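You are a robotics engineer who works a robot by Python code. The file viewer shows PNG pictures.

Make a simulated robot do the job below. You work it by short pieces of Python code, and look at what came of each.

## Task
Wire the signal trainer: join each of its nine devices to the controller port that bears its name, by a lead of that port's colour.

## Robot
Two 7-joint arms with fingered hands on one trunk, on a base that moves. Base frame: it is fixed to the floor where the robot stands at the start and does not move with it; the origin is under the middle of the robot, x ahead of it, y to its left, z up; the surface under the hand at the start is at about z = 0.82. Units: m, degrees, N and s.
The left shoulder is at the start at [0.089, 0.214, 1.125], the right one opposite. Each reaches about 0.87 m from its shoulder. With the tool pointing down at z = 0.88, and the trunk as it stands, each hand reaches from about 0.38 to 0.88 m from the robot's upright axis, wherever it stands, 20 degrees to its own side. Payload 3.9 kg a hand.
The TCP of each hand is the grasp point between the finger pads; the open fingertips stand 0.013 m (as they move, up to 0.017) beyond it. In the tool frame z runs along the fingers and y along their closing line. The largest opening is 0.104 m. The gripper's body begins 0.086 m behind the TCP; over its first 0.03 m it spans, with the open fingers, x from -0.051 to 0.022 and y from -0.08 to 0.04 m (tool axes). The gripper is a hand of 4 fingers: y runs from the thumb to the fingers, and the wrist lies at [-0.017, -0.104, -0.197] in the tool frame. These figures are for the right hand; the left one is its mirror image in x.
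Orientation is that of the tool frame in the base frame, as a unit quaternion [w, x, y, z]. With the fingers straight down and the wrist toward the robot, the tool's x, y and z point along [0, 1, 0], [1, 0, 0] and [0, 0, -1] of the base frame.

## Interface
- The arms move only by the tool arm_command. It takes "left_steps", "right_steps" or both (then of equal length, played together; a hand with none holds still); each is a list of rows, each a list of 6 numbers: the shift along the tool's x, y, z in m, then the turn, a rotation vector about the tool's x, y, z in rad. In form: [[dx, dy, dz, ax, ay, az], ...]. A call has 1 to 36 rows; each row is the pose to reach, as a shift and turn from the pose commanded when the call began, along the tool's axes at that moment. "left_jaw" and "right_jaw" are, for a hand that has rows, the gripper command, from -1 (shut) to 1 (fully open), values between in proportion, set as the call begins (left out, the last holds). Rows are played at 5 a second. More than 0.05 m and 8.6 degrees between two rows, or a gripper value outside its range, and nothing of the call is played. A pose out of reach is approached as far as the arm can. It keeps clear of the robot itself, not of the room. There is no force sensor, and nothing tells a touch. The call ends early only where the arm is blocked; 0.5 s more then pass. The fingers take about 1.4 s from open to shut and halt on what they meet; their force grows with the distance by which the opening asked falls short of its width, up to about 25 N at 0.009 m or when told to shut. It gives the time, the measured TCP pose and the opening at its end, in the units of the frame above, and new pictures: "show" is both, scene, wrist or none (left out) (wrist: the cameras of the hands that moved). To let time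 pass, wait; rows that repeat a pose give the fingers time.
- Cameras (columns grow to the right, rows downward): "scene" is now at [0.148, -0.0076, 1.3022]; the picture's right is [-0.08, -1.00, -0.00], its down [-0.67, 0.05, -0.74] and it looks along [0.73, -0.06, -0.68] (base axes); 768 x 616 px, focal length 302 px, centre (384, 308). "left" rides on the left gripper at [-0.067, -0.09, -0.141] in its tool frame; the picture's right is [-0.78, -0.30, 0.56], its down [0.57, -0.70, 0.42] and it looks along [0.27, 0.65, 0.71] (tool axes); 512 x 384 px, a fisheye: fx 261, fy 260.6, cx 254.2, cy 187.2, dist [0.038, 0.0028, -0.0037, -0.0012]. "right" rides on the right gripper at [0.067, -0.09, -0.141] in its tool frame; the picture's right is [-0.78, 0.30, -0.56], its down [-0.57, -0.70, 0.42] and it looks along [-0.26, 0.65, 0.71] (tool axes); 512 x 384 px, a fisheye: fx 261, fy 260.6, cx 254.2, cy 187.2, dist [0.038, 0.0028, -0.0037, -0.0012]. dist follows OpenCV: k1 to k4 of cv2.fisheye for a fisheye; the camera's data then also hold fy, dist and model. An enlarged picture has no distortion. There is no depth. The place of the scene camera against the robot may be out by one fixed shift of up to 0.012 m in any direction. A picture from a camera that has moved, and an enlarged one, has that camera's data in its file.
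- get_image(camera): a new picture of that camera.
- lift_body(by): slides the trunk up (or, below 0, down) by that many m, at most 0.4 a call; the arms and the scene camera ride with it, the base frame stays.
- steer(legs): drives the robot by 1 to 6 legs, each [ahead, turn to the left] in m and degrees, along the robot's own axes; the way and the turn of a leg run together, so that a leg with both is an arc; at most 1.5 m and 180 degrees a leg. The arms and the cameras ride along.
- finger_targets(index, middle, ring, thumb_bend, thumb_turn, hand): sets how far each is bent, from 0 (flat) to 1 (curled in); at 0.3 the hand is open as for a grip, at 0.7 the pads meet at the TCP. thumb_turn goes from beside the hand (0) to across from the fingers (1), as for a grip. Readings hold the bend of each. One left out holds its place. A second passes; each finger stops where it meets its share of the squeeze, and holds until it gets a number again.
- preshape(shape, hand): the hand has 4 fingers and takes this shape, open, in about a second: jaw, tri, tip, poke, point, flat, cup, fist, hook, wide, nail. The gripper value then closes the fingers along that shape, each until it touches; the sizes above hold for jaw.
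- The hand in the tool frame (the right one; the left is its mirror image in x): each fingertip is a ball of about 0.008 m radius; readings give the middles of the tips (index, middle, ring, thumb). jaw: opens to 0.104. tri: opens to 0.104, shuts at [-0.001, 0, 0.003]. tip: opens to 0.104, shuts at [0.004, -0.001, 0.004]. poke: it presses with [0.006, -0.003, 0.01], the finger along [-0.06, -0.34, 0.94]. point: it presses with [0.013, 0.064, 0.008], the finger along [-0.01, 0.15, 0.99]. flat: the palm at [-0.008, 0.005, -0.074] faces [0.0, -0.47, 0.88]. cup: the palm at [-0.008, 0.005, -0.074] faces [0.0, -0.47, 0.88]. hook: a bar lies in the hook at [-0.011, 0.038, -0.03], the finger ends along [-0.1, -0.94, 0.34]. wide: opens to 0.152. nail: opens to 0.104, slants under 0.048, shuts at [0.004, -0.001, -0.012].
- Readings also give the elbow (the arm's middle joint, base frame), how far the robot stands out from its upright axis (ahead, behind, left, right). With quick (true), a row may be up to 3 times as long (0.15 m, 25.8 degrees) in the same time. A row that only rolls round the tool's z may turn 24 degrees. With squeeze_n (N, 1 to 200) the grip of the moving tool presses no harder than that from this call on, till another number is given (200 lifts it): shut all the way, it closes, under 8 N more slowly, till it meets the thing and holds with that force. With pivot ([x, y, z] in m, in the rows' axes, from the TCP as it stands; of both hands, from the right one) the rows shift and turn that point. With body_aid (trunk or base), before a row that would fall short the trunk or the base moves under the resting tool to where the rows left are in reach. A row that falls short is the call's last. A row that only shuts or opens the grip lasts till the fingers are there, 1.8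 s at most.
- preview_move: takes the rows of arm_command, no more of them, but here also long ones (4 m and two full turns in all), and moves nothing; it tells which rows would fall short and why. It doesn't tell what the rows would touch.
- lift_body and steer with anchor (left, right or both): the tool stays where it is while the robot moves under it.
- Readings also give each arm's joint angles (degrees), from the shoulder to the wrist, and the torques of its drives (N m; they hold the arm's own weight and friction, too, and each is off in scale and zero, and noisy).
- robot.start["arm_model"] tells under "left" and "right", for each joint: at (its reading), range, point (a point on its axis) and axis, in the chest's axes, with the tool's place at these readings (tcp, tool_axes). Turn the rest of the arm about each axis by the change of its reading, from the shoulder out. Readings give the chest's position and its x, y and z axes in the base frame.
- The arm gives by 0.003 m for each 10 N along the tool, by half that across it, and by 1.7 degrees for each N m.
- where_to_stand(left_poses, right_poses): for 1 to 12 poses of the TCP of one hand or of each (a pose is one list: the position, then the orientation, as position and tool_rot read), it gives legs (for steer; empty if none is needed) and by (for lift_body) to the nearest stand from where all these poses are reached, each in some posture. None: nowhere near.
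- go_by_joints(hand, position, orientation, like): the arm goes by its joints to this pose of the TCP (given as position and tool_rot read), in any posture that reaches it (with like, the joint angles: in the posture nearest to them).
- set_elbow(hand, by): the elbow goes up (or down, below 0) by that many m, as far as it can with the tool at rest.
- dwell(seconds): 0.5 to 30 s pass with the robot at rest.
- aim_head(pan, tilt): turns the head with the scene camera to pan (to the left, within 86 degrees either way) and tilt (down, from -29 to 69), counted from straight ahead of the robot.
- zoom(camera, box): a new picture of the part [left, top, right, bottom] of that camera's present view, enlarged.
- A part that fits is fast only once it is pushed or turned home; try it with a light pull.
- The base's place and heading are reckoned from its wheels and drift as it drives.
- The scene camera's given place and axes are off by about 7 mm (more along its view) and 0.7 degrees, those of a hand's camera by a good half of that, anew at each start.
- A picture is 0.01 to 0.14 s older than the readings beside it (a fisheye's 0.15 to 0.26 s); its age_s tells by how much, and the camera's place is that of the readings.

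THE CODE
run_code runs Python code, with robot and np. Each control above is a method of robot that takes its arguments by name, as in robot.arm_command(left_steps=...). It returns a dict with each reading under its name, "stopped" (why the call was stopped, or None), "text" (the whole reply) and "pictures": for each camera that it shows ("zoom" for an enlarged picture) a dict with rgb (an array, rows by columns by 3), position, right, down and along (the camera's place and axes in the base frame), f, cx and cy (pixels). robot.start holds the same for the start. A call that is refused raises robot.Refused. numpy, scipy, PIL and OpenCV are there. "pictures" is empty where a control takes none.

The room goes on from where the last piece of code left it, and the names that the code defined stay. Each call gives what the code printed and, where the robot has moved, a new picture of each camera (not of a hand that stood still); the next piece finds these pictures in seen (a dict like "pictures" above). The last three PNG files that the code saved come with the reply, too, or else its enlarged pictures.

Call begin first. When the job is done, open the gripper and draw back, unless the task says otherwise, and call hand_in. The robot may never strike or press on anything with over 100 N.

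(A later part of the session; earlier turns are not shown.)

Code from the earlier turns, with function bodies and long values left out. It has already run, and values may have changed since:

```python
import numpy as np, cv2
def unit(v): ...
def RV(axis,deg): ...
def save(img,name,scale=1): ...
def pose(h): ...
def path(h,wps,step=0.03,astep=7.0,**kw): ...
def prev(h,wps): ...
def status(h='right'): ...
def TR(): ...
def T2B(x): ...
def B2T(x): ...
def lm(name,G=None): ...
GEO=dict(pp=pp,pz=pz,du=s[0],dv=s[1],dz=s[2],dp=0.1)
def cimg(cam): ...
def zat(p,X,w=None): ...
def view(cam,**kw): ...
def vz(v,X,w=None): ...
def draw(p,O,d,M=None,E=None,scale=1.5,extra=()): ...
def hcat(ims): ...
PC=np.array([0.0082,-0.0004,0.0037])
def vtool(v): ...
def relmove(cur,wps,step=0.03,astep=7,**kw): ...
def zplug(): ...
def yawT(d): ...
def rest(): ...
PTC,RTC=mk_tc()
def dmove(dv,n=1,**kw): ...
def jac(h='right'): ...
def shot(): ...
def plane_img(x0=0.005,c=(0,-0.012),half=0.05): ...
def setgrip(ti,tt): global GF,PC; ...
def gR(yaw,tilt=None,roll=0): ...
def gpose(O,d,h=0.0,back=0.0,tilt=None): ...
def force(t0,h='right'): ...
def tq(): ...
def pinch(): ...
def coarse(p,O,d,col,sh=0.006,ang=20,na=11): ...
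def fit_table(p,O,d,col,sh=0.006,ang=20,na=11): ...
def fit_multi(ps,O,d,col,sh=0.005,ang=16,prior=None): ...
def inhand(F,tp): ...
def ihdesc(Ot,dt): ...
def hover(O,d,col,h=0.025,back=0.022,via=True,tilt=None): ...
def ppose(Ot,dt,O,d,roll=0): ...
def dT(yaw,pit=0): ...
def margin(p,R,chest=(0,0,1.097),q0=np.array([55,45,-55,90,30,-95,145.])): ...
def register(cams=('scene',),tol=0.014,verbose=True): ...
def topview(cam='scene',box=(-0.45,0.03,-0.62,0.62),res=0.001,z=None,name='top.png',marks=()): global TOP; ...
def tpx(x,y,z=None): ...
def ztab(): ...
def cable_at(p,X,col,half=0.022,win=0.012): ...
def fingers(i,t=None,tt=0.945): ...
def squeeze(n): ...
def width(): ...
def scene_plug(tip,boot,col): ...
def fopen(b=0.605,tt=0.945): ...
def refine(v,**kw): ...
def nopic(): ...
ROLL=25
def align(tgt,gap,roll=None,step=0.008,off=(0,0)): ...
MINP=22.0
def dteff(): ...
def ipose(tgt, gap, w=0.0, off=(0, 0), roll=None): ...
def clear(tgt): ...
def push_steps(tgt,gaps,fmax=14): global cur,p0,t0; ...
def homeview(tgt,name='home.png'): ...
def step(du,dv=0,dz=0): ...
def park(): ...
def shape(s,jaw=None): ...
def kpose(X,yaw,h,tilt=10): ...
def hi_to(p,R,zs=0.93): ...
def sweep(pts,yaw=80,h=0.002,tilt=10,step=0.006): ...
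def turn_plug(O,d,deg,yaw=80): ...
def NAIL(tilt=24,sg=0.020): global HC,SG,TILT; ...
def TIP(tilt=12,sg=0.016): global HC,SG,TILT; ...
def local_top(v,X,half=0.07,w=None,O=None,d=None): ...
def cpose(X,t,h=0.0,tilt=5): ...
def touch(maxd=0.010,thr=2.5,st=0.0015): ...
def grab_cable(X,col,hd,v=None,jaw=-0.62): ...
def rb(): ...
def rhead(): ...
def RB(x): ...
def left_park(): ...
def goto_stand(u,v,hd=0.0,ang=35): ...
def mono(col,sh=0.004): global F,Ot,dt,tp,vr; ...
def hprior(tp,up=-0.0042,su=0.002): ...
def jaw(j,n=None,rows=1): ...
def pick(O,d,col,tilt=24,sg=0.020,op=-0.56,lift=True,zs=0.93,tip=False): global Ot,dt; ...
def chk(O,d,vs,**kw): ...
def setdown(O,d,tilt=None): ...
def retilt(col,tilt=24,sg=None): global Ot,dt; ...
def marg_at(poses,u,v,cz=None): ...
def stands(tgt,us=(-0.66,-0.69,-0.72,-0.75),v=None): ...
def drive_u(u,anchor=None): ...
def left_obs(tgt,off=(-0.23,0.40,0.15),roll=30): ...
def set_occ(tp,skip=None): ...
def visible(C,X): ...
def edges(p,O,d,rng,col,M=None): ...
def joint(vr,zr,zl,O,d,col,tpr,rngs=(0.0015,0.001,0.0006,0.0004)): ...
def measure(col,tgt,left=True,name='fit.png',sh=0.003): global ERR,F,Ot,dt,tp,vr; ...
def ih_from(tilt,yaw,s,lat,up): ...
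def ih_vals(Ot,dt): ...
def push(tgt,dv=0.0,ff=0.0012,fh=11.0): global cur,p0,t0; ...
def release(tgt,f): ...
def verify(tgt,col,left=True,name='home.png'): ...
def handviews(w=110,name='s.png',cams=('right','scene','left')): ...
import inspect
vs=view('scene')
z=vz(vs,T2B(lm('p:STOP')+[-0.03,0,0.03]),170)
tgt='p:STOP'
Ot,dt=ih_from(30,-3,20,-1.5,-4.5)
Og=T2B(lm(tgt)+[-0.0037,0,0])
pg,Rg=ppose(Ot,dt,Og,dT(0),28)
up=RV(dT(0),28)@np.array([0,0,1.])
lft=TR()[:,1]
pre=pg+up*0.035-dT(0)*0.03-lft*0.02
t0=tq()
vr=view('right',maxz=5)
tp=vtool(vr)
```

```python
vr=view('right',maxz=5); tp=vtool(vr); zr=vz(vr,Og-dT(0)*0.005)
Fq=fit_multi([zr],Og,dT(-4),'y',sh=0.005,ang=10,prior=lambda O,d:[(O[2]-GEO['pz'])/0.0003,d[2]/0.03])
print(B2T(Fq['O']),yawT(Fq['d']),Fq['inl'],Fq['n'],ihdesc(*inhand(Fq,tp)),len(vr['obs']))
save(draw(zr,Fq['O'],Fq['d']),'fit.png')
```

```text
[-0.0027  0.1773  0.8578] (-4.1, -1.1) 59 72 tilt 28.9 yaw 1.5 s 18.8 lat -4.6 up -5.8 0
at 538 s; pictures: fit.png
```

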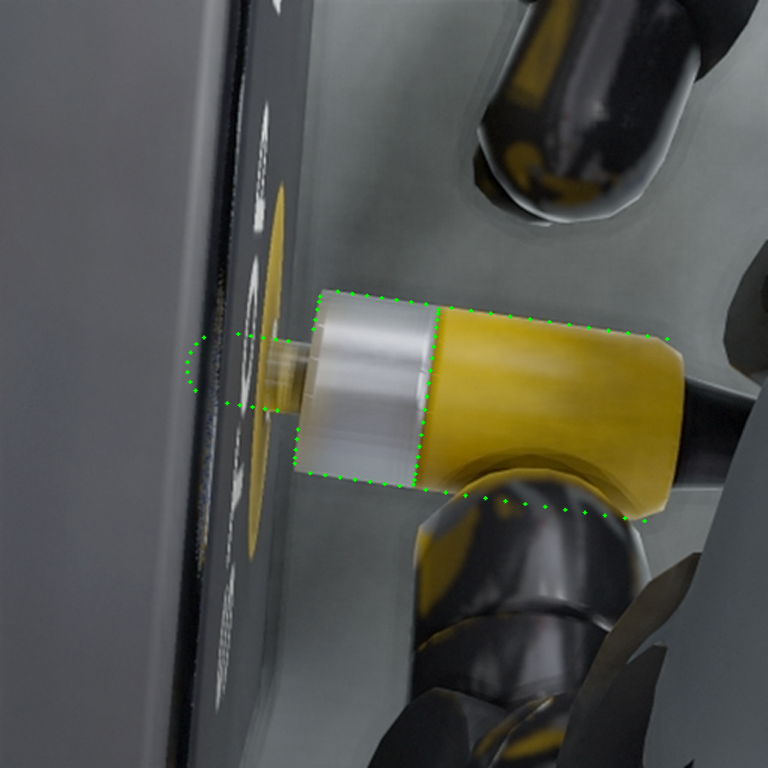

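```python
side=RV(dT(0),28)@lft
dmove(side*0.0017-up*0.0008-dT(0)*0.001); rest(); t0=tq(); p0=pinch()
jaw(-1,6,2); print(width(),(TR().T@force(t0)).round(1)); jaw(-1,25); rest(); print(width(),(TR().T@force(t0)).round(1))
for k in range(9):
    f=step(1.5,0,0)
    if f[0]>10.5: break
handviews()
```

```text
26.1 [-2.   0.8  1.6]
24.6 [-1.5  1.5  0.9]
(1.5, 0, 0) [0.8 0.5 2.5] F [-0.2  0.8  1.8] w 24.0 q [-0.223, 0.882, -0.333, 0.246] 
(1.5, 0, 0) [ 0.3 -0.8  1.2] F [3.5 0.9 1.2] w 24.0 q [-0.223, 0.883, -0.333, 0.245] 
(1.5, 0, 0) [ 2.3 -1.4  0.4] F [6.4 1.3 1.2] w 23.8 q [-0.223, 0.883, -0.334, 0.245] 
(1.5, 0, 0) [ 2.4 -1.4  0.1] F [7.  1.2 1.7] w 23.8 q [-0.223, 0.883, -0.333, 0.244] 
(1.5, 0, 0) [ 2.8 -0.3  1.6] F [8.8 1.5 2.6] w 23.0 q [-0.222, 0.882, -0.335, 0.245] 
(1.5, 0, 0) [ 4.4 -1.7  0.3] F [8.8 1.8 1.7] w 23.0 q [-0.223, 0.882, -0.335, 0.245] 
(1.5, 0, 0) [ 6.2 -1.7  0.1] F [8.3 2.1 2.6] w 23.9 q [-0.222, 0.882, -0.336, 0.245] 
(1.5, 0, 0) [ 6.4 -1.7 -0.1] F [10.2  1.7  1.4] w 23.9 q [-0.222, 0.882, -0.335, 0.245] 
(1.5, 0, 0) [ 8.  -0.9  0.7] F [12.2  1.9  1.8] w 23.9 q [-0.222, 0.882, -0.336, 0.245]
at 546 s; pictures: scene, right, s.png
```

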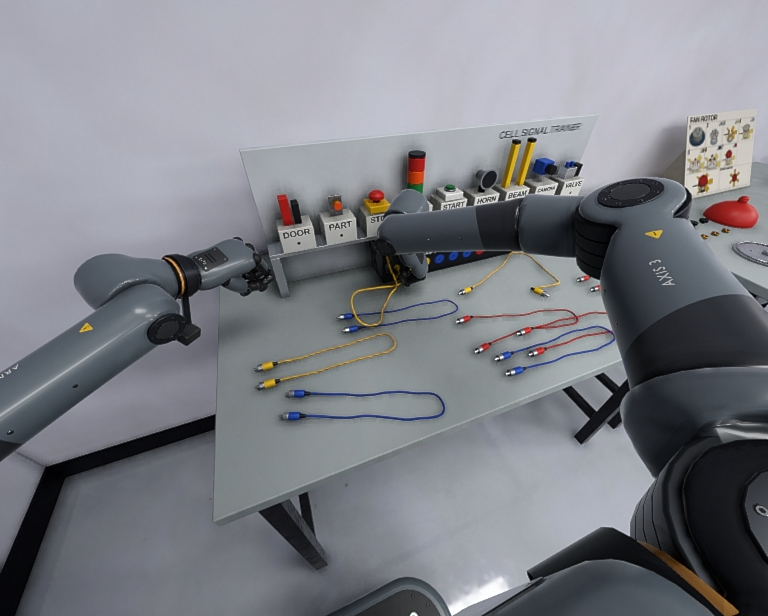

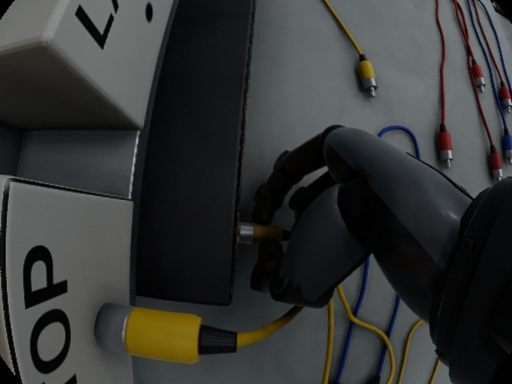

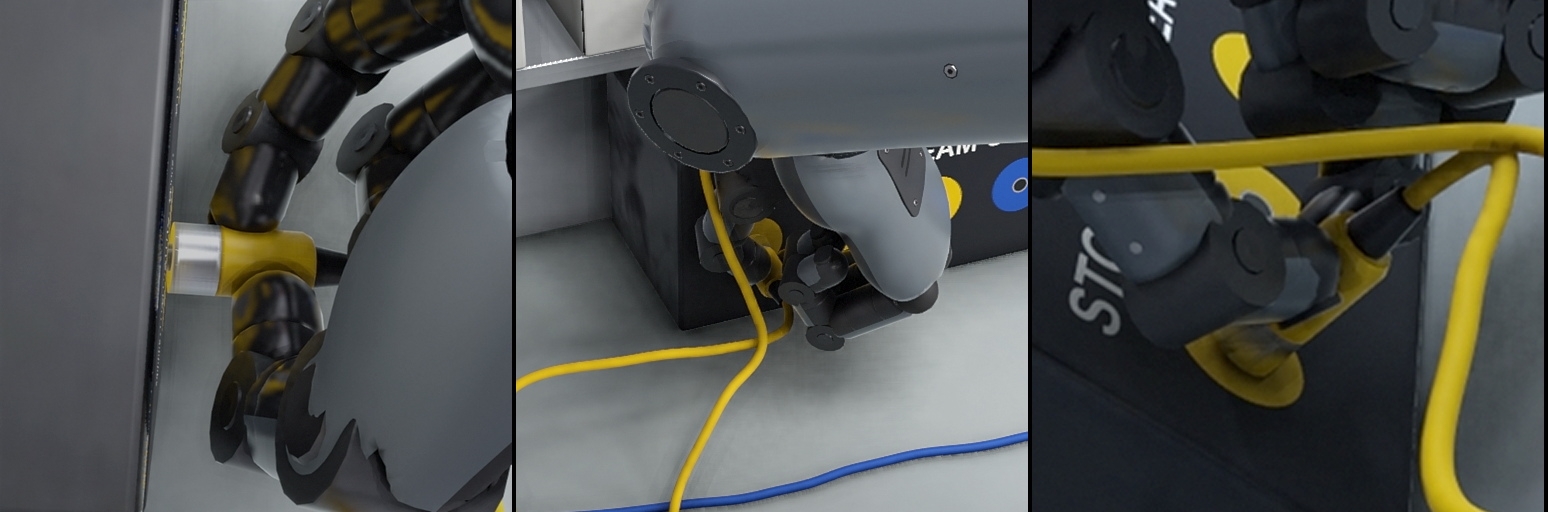

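```python
dmove(-dT(0)*0.006,2); print((TR().T@force(t0)).round(1)); jaw(-0.56); dmove(up*0.02-dT(0)*0.006,4); dmove(up*0.012-dT(0)*0.03-lft*0.03,4); rest()
verify('p:STOP','y'); homeview('d:STOP','home2.png')
```

```text
[0.8 2.7 2.8]
VERIFY p:STOP [-0.47  0.17 -0.2 ] (-1.6, 3.0) 104 110
at 552 s; pictures: scene, right, home.png, home2.png
```

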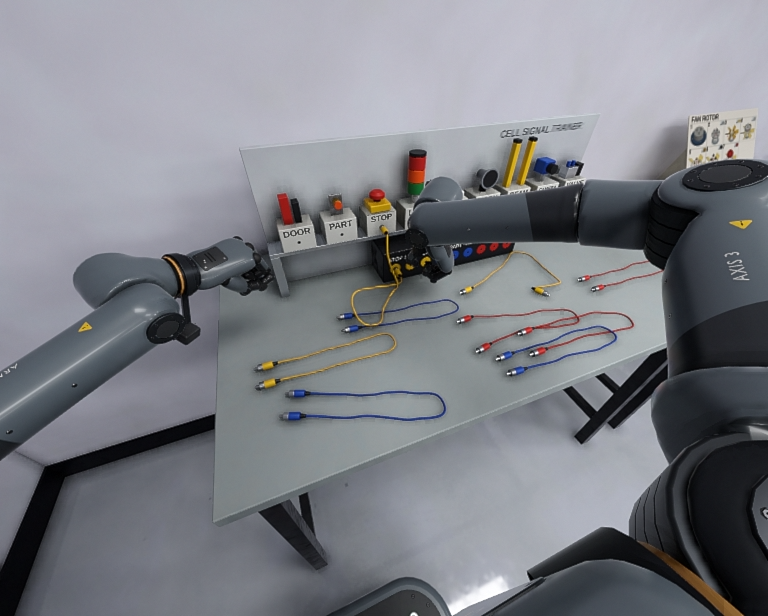

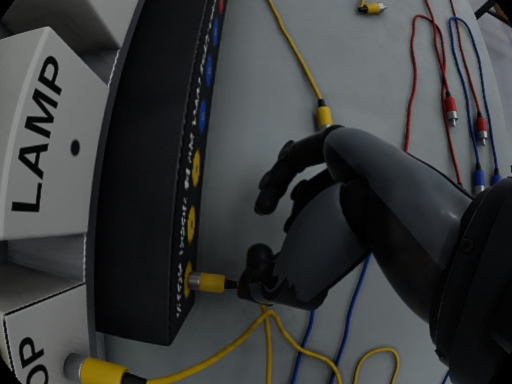

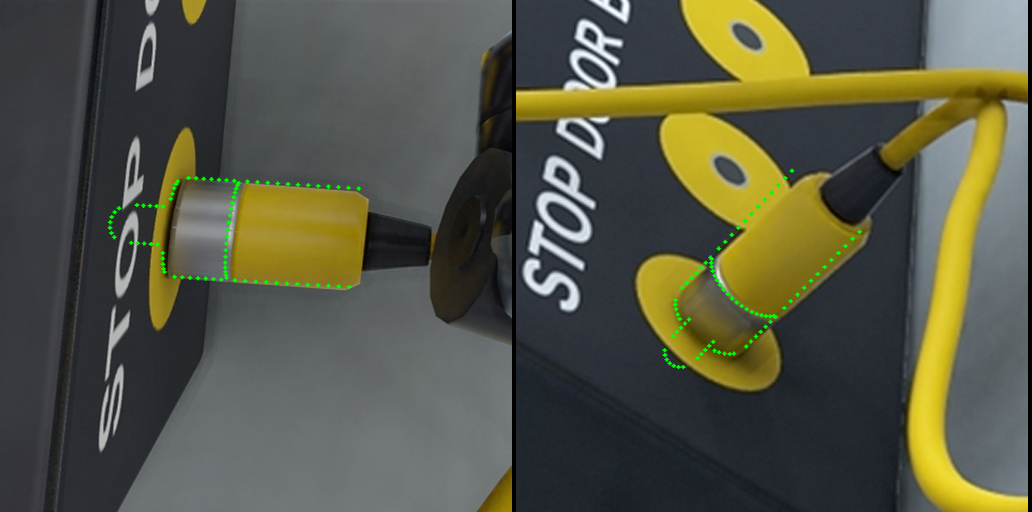

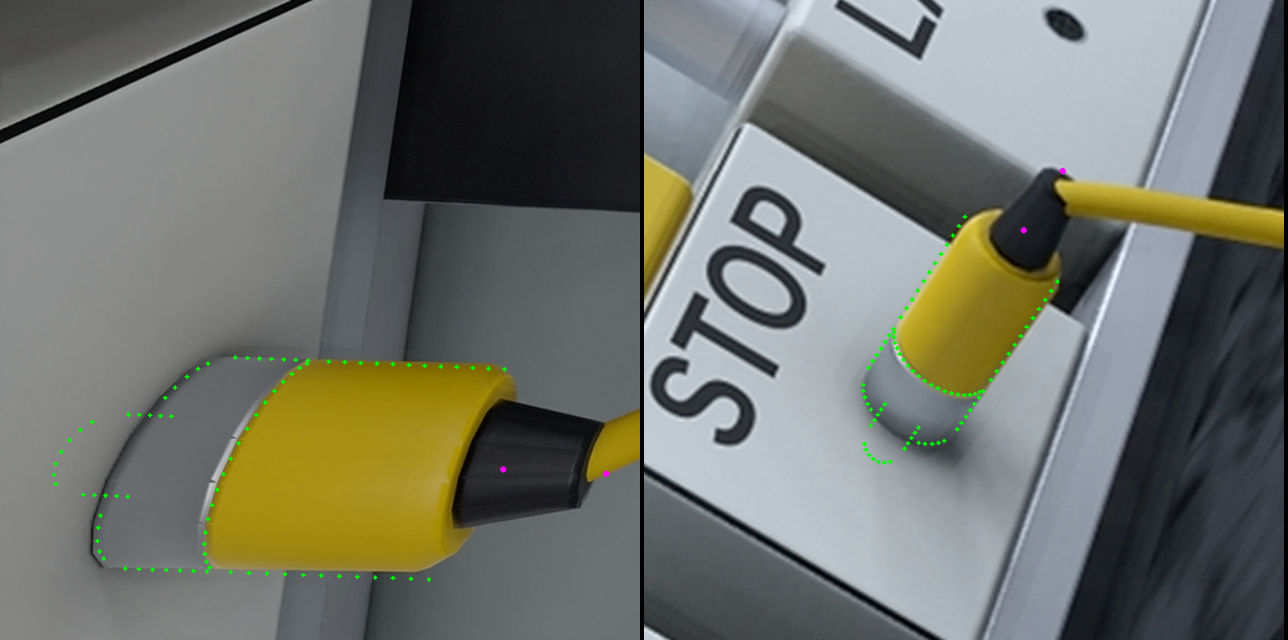

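```python
dmove(-dT(0)*0.06-lft*0.03+[0,0,0.03],4); left_park(); park()
topview(box=(-0.42,0.03,-0.1,0.62),res=0.0007)
```

```text
at 560 s; pictures: scene, right, left, top.png
```

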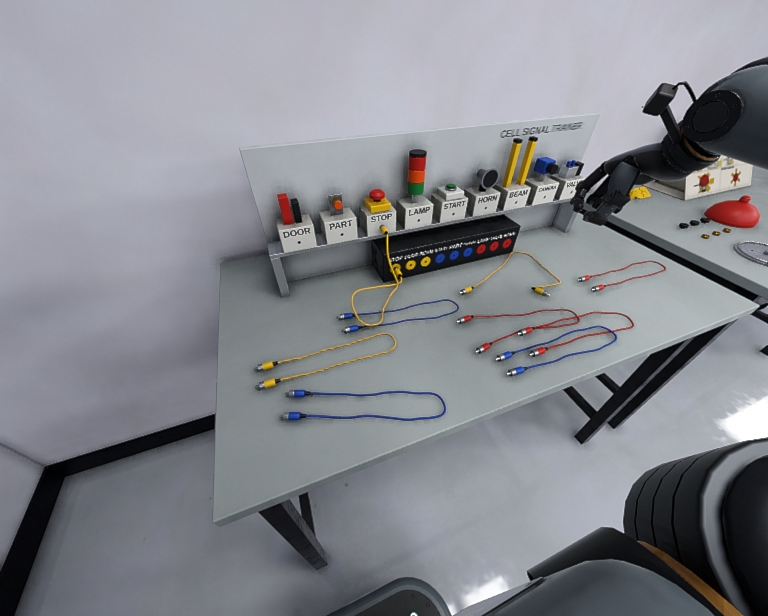

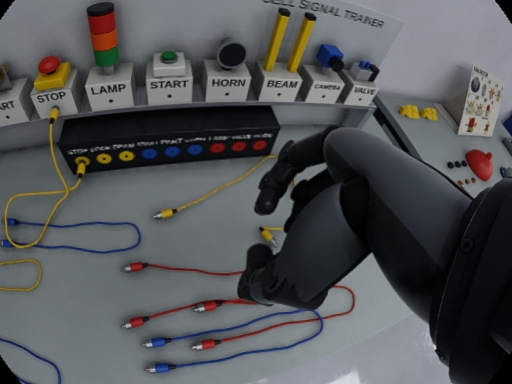

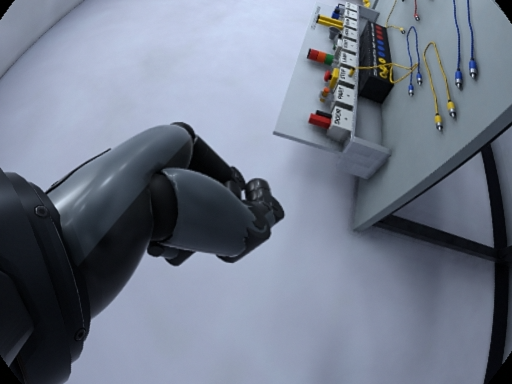

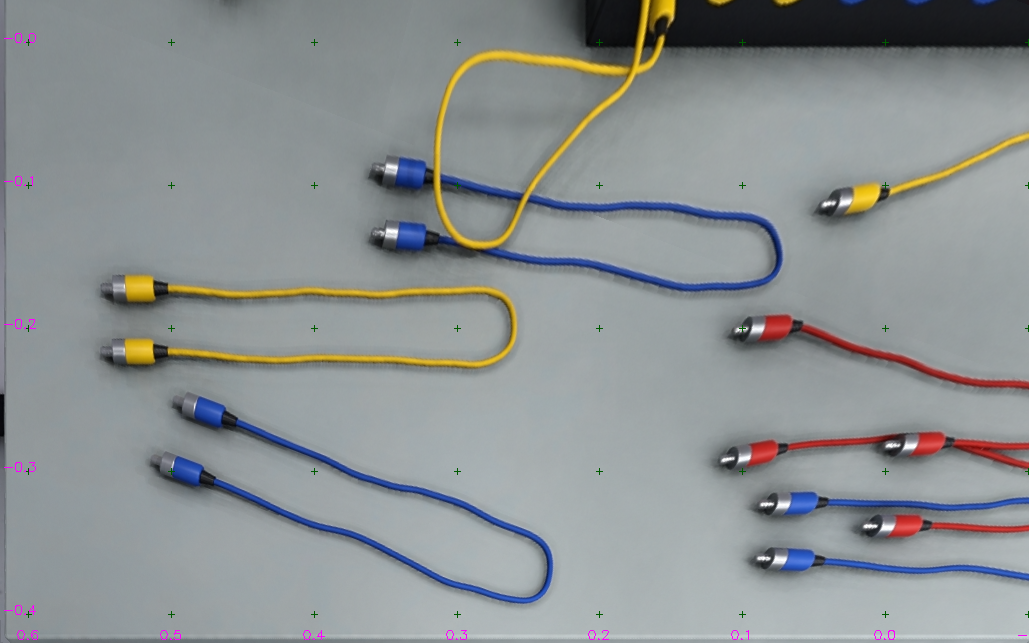

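```python
O,d,z,vs=scene_plug((101,290),(168,289),'y')
TIP(12,0.016); chk(O,d,vs)
ok=pick(O,d,'y',tilt=12,sg=0.016,tip=True,lift=False); print(ok,width())
```

```text
scene plug [-0.1737  0.5401  0.8259] (89.6, 0.2) 79 82 93
hover e [ 0.3  0.5  0.4 -0.9  0.1 -0.3] 3 plug [-0.1737  0.5403  0.8262] (89.6, -0.5) 82 84 96 moved [0.1 0.2 0.3]
touch [-0.1726  0.5235  0.8342] [ 3.2  1.4 -3. ] above axis 8.2
shut 22.3
inhand tilt 11.6 yaw -6.1 s 16.2 lat -0.9 up -7.0 64 64 [65] w 22.3 
True 22.3
at 573 s; pictures: scene, right, chk.png, pick.png
```

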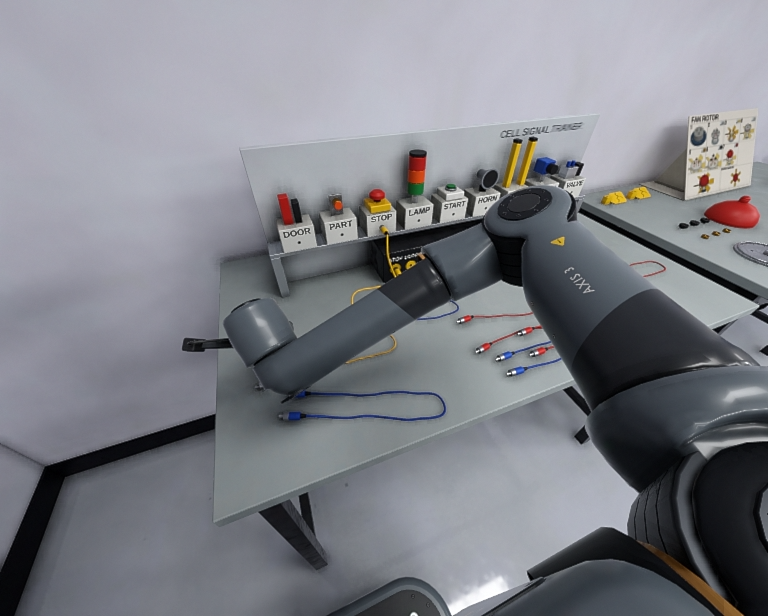

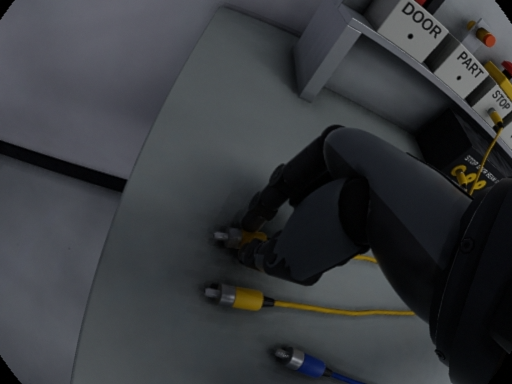

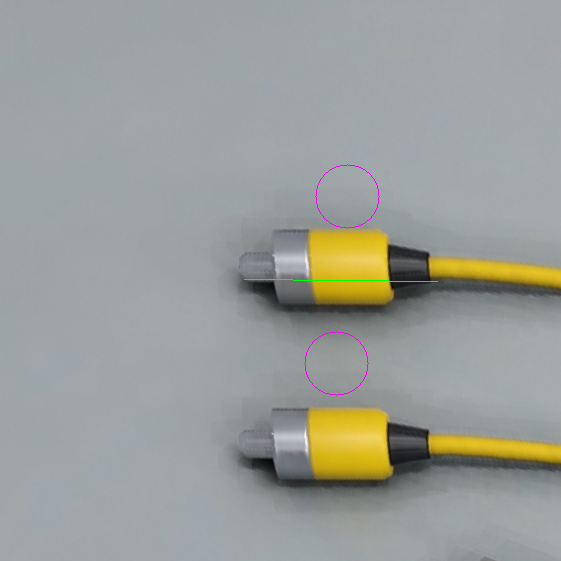

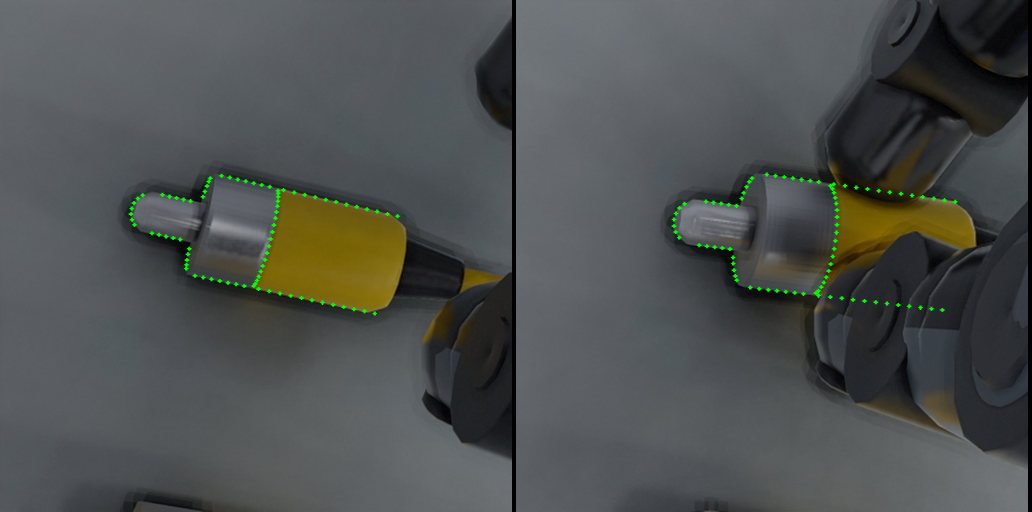

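```python
def tipshift(vec,rot=0,col='y'):
    p,R=pose('right'); c=p+R@PC; Rn=RV([0,0,1],rot)@R; v=TR()@np.array([vec[0],vec[1],0.]); 
    path('right',[(p+[0,0,0.002],R),(c+v+[0,0,0.002]-Rn@PC,Rn)],step=0.006,astep=3); rest(); print('w',width())
    dmove([0,0,-0.001]); p,R=pose('right'); O=p+R@Ot; d=R@dt; d[2]=0; d=unit(d); O[2]=zplug()
    jaw(-0.56); dmove([0,0,0.012],2); dmove(np.array([0,0,0.03])-d*0.018,2); rest()
    vr=view('right'); z=vz(vr,O-d*0.01); F=fit_table(z,O,d,col,0.009,20,11); print('now',B2T(F['O']),yawT(F['d']),F['inl'],F['n'],round(F['s']))
    save(draw(z,F['O'],F['d'],scale=1),'pick.png'); return F['O'],F['d']
O,d=tipshift((0.048,-0.008),-8)
```

```text
w 22.3
now [-0.1245  0.5318  0.8259] (83.5, -0.5) 82 84 97
at 580 s; pictures: scene, right, pick.png
```

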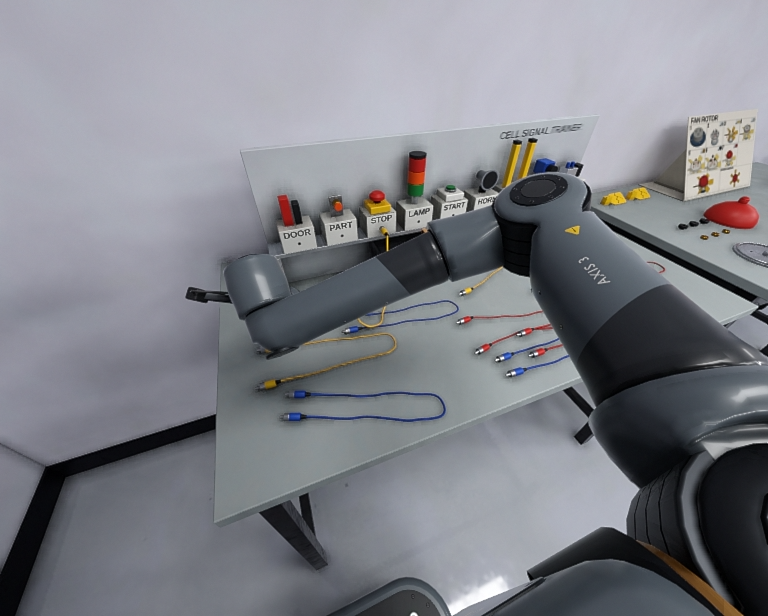

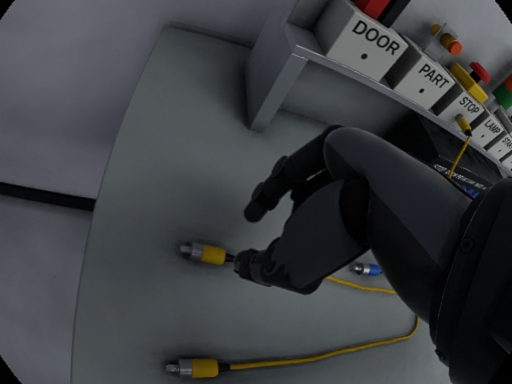

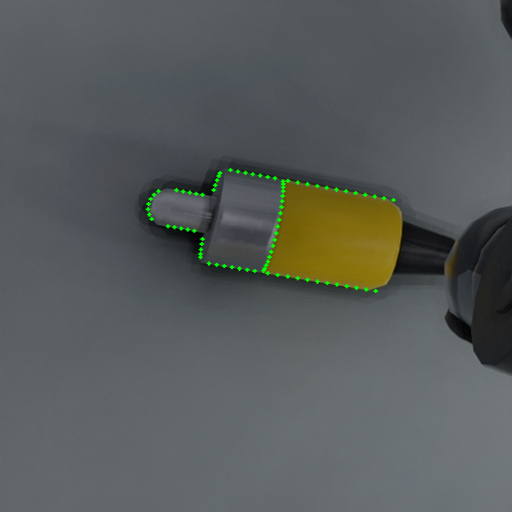

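```python
ok=pick(O,d,'y',zs=0.89); print(ok); stands('p:DOOR',us=(-0.72,-0.74,-0.76))
```

```text
hover e [ 0.3 -0.2 -0.5  0.7  1.1  0.1] 1 plug [-0.1239  0.5315  0.8259] (83.4, -0.6) 82 84 96 moved [ 0.5 -0.5 -0.1]
touch [-0.1276  0.5123  0.8275] [ 0.6 -0.  -4.5] above axis 1.6
shut 26.9
inhand tilt 24.7 yaw -7.4 s 20.9 lat -2.9 up -2.6 65 69 [75] w 24.9 
True
p:DOOR -0.72 0.47 [(12, 93), (18, 73)]
p:DOOR -0.74 0.47 [(15, 86), (22, 65)]
p:DOOR -0.76 0.47 [(17, 80), (27, 54)]
at 594 s; pictures: scene, right, pick.png
```

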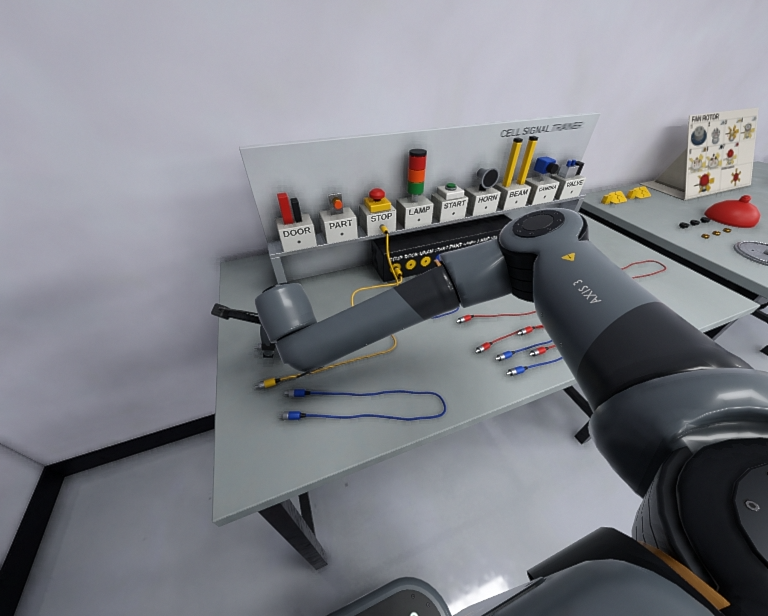

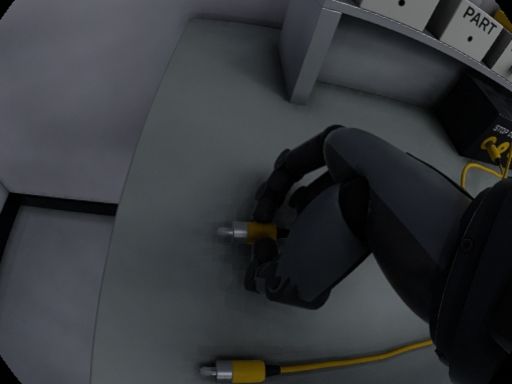

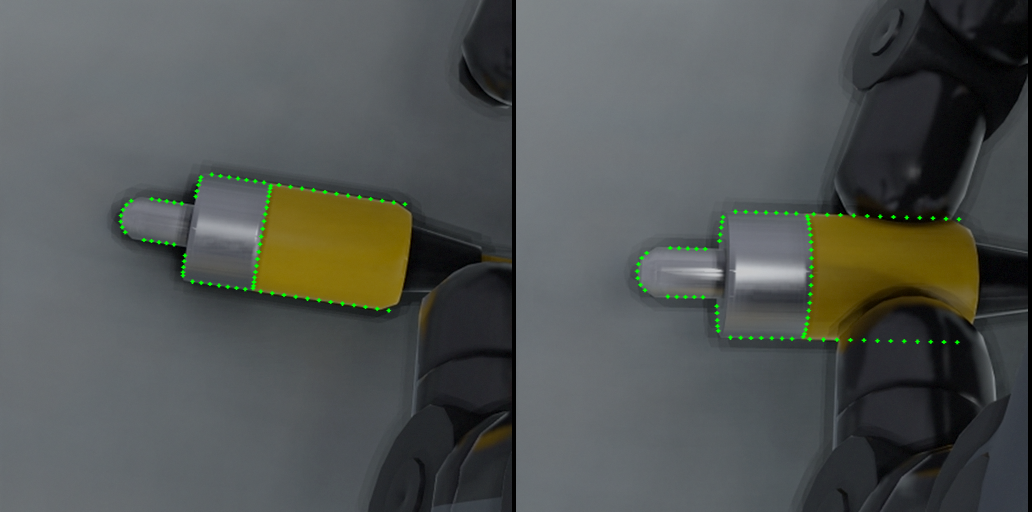

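```python
def hp(u,v,z,yaw,roll=0): return ppose(Ot,dt,T2B((u,v,z)),dT(yaw),roll)
def carry(wps,tgt,gap=0.04,step=0.035):
    L=lm(tgt); wp=list(wps)+[ipose(tgt,gap+0.03,off=(-0.008,0.012)),ipose(tgt,gap)]
    t=prev('right',wp)
    if not t.startswith('every'): print(t[:400]); raise RuntimeError('reach')
    r=path('right',wp[:-1],step=step,astep=7)
    if r.get('bad'): raise RuntimeError('path')
    r=path('right',wp[-1:],step=0.015); print('w',width())
tgt='p:DOOR'
carry([hp(-0.15,0.50,0.95,80),hp(-0.19,0.32,0.97,50,10),hp(-0.14,0.12,0.92,5,22)],tgt)
left_obs(tgt); rest(); measure('y',tgt)
```

```text
w 23.8
tilt 21.0 yaw -4.0 s 21.4 lat -2.5 up -3.4 | R (56, 68) L (43, 46) lm 5 6 e [-0.4 -1.4  0.8] k -0.1% | tip [-40.43  -4.73  -0.88] dir (-4.8, 2.4)
at 604 s; pictures: scene, right, left, fit.png
```

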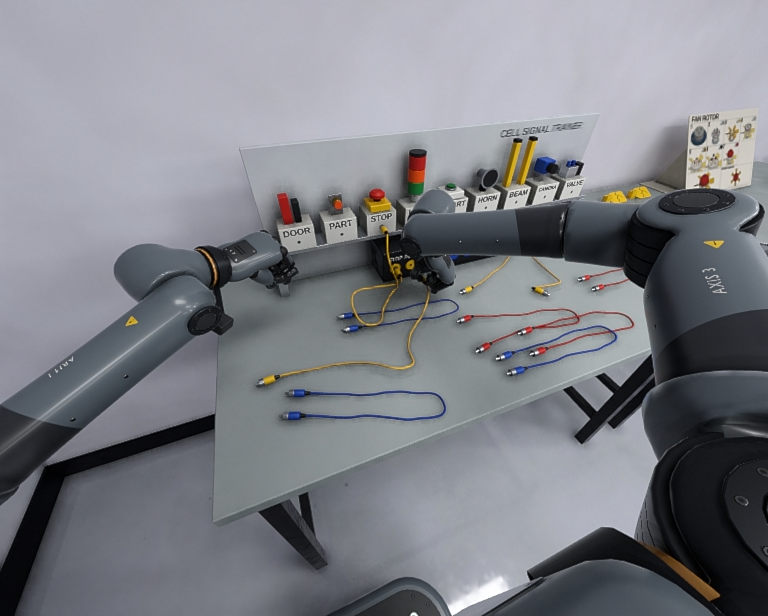

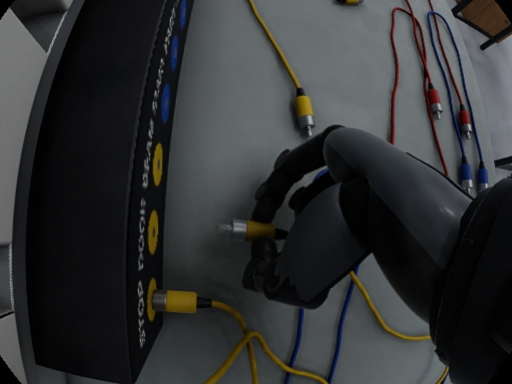

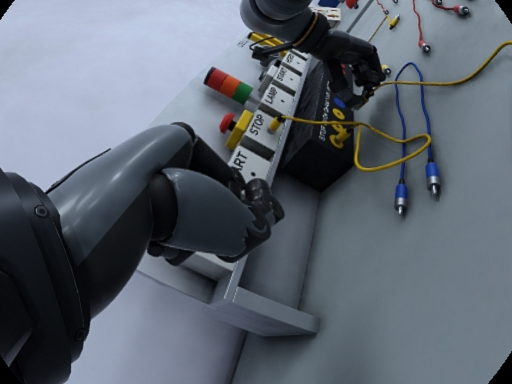

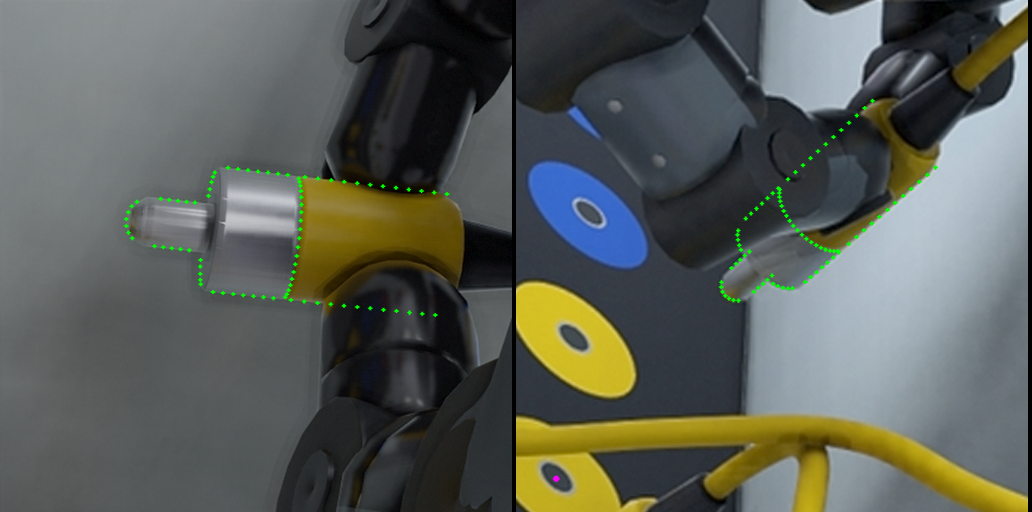

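```python
relmove(tp,[ipose(tgt,0.003)],step=0.008,astep=3); rest(); measure('y',tgt,near=True)
```

```text
tilt 19.7 yaw -0.4 s 21.7 lat -2.2 up -3.4 | R (64, 72) L (24, 45) lm 0 4 e [ 0.2 -0.6 -0.7] k -0.2% | tip [-1.5  -0.81  0.65] dir (-4.2, 0.5)
at 607 s; pictures: scene, right, fit.png
```

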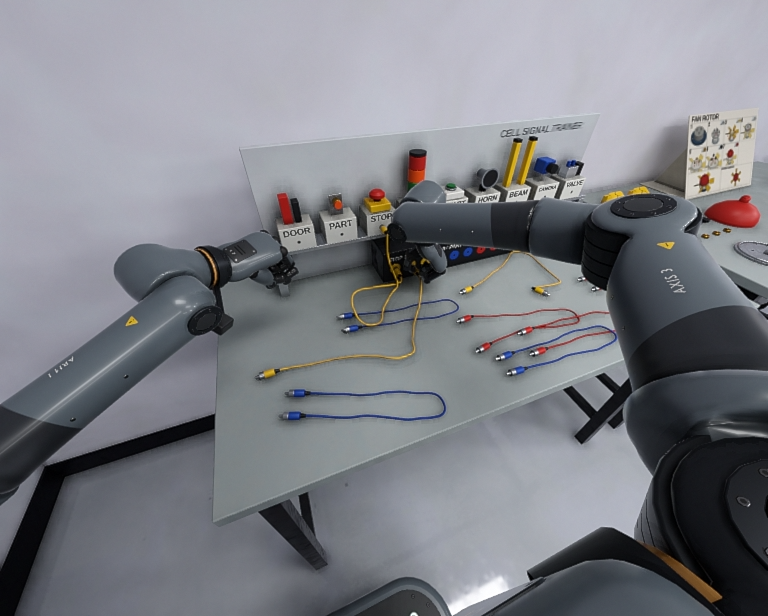

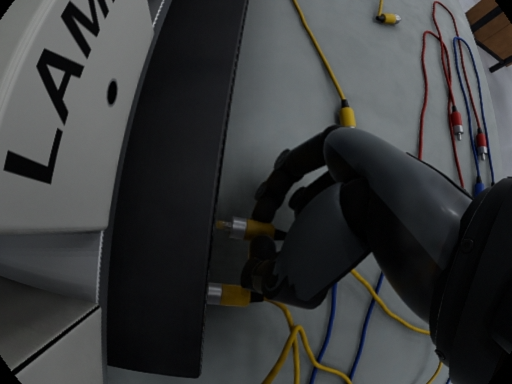

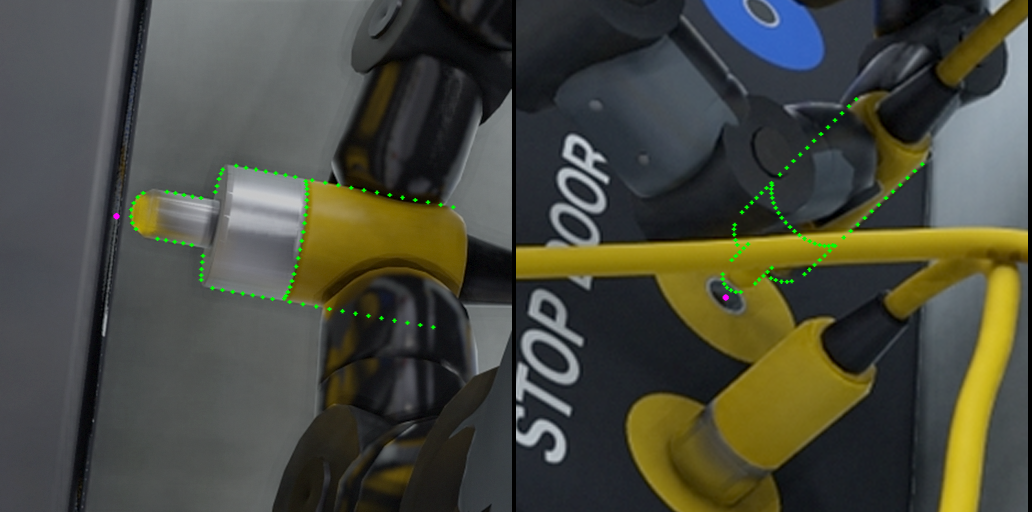

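```python
relmove(tp,[ipose(tgt,0.003)],step=0.008,astep=3); left_obs(tgt,off=(-0.17,0.41,0.125)); rest(); measure('y',tgt,near=True); clear(tgt)
```

```text
tilt 20.1 yaw -0.3 s 21.7 lat -2.2 up -3.5 | R (70, 75) L (49, 57) lm 0 4 e [-0.   0.1 -0.5] k -0.2% | tip [-5.68 -0.59 -0.35] dir (-0.8, 1.3)
cam at home [0.0108 0.1323 1.0286] ik (array([ 68.2181,  57.8417, -70.6586,  71.4356,  73.9272, -79.0167, 144.4318]), np.float64(6.269214534979023e-06))
at 609 s; pictures: scene, right, left, fit.png
```

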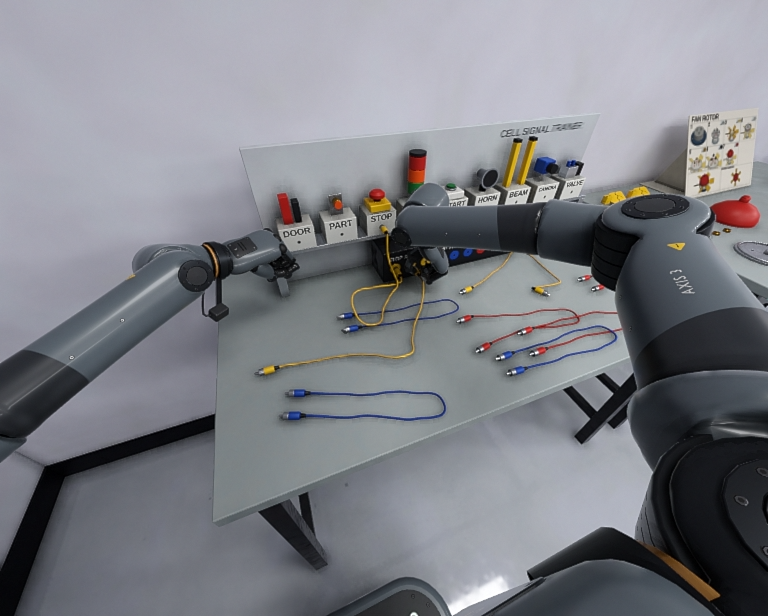

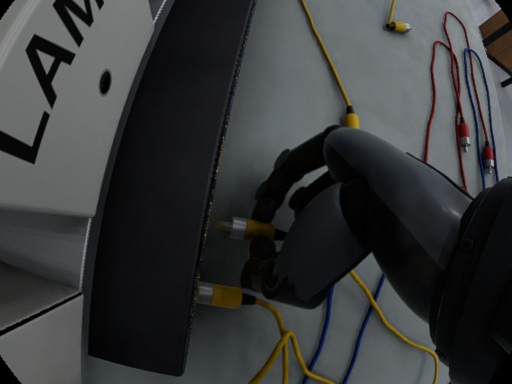

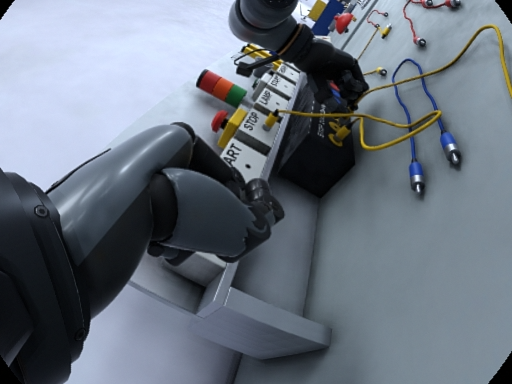

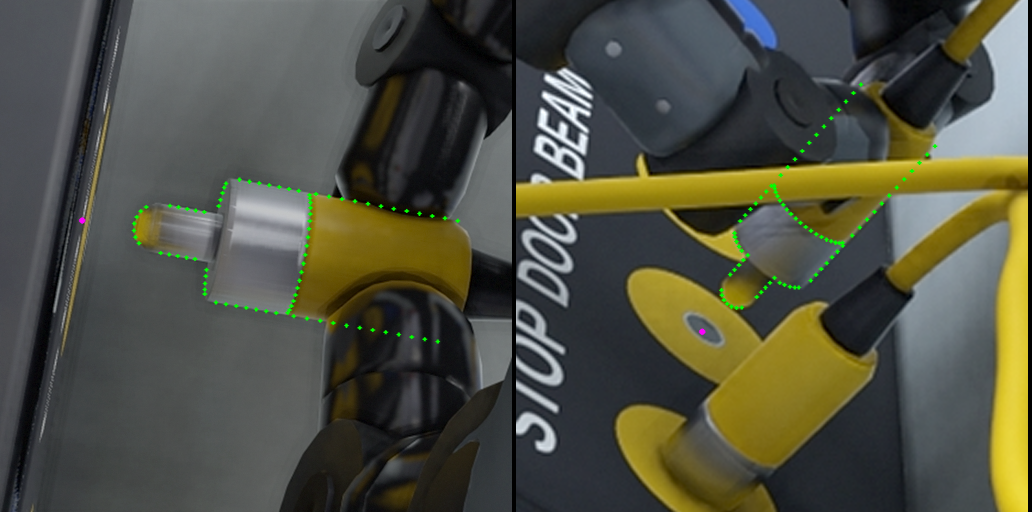

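```python
home,f=push(tgt)
if home: release(tgt,f); verify(tgt,'y')
else: homeview(tgt)
```

```text
0.5:-0.2(3,1,0) -1.5:1.9(7,1,-0) -3.5:2.9(8,0,0) -5.5:2.5(9,0,1) -7.5:5.5(11,0,1) -9.5:8.0(11,-1,-1) -11.5:8.4(13,-0,-1) -13.5:12.1(15,-2,-1)
F [12.1  1.3  2. ] home
eased [3.3 2.4 1.8]
VERIFY p:DOOR [-4.29  0.32 -0.22] (-1.8, 2.7) 86 94
at 620 s; pictures: scene, right, home.png
```

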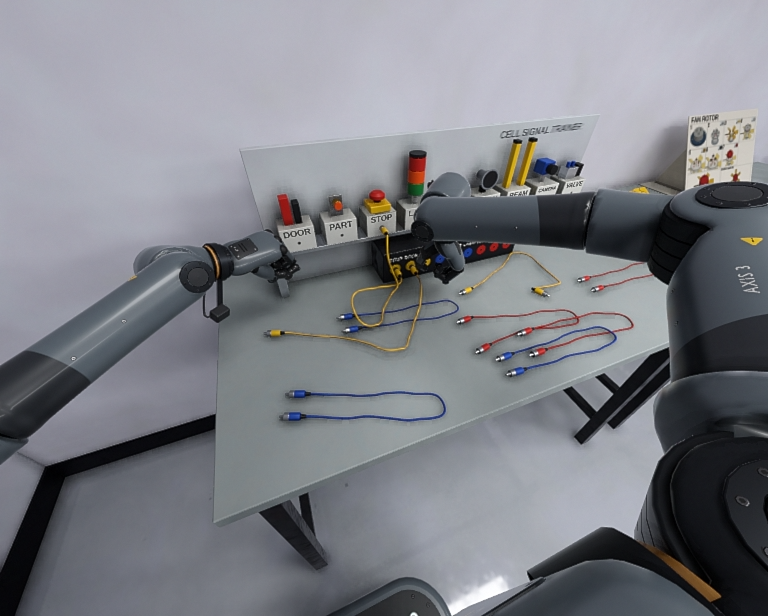

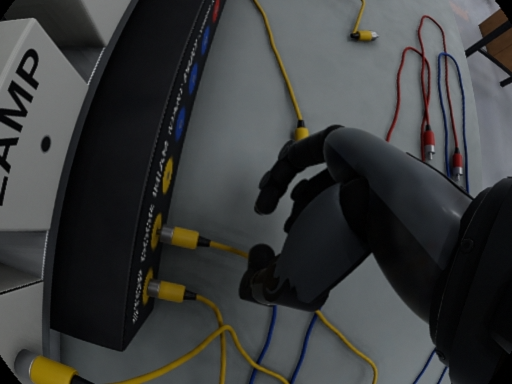

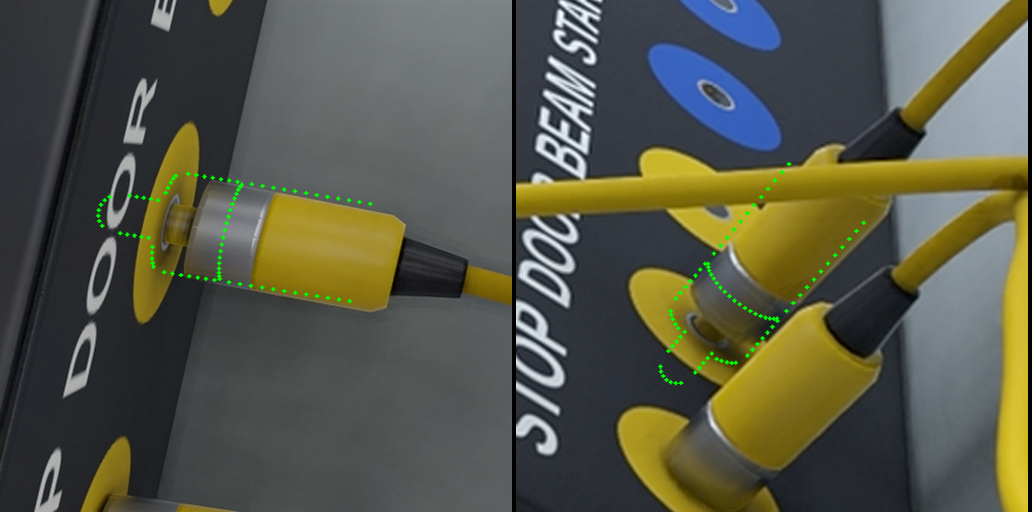

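```python
p,R=pose('right'); C=p+R@PTC; print(B2T(C))
pl=cimg('left'); zl=zat(pl,C+[0.02,0,0],120); ps=cimg('scene'); zs=zat(ps,C+[0.02,0,0],128)
ex=[C]+[T2B(B2T(C)+[k,0,0]) for k in (0.01,0.02,0.03,0.04)]
save(hcat([draw(zl,None,None,scale=1.6,extra=ex),draw(zs,None,None,scale=1,extra=ex)]),'a.png')
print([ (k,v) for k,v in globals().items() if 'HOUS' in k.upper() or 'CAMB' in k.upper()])
```

```text
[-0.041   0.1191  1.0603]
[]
at 620 s; pictures: a.png
```

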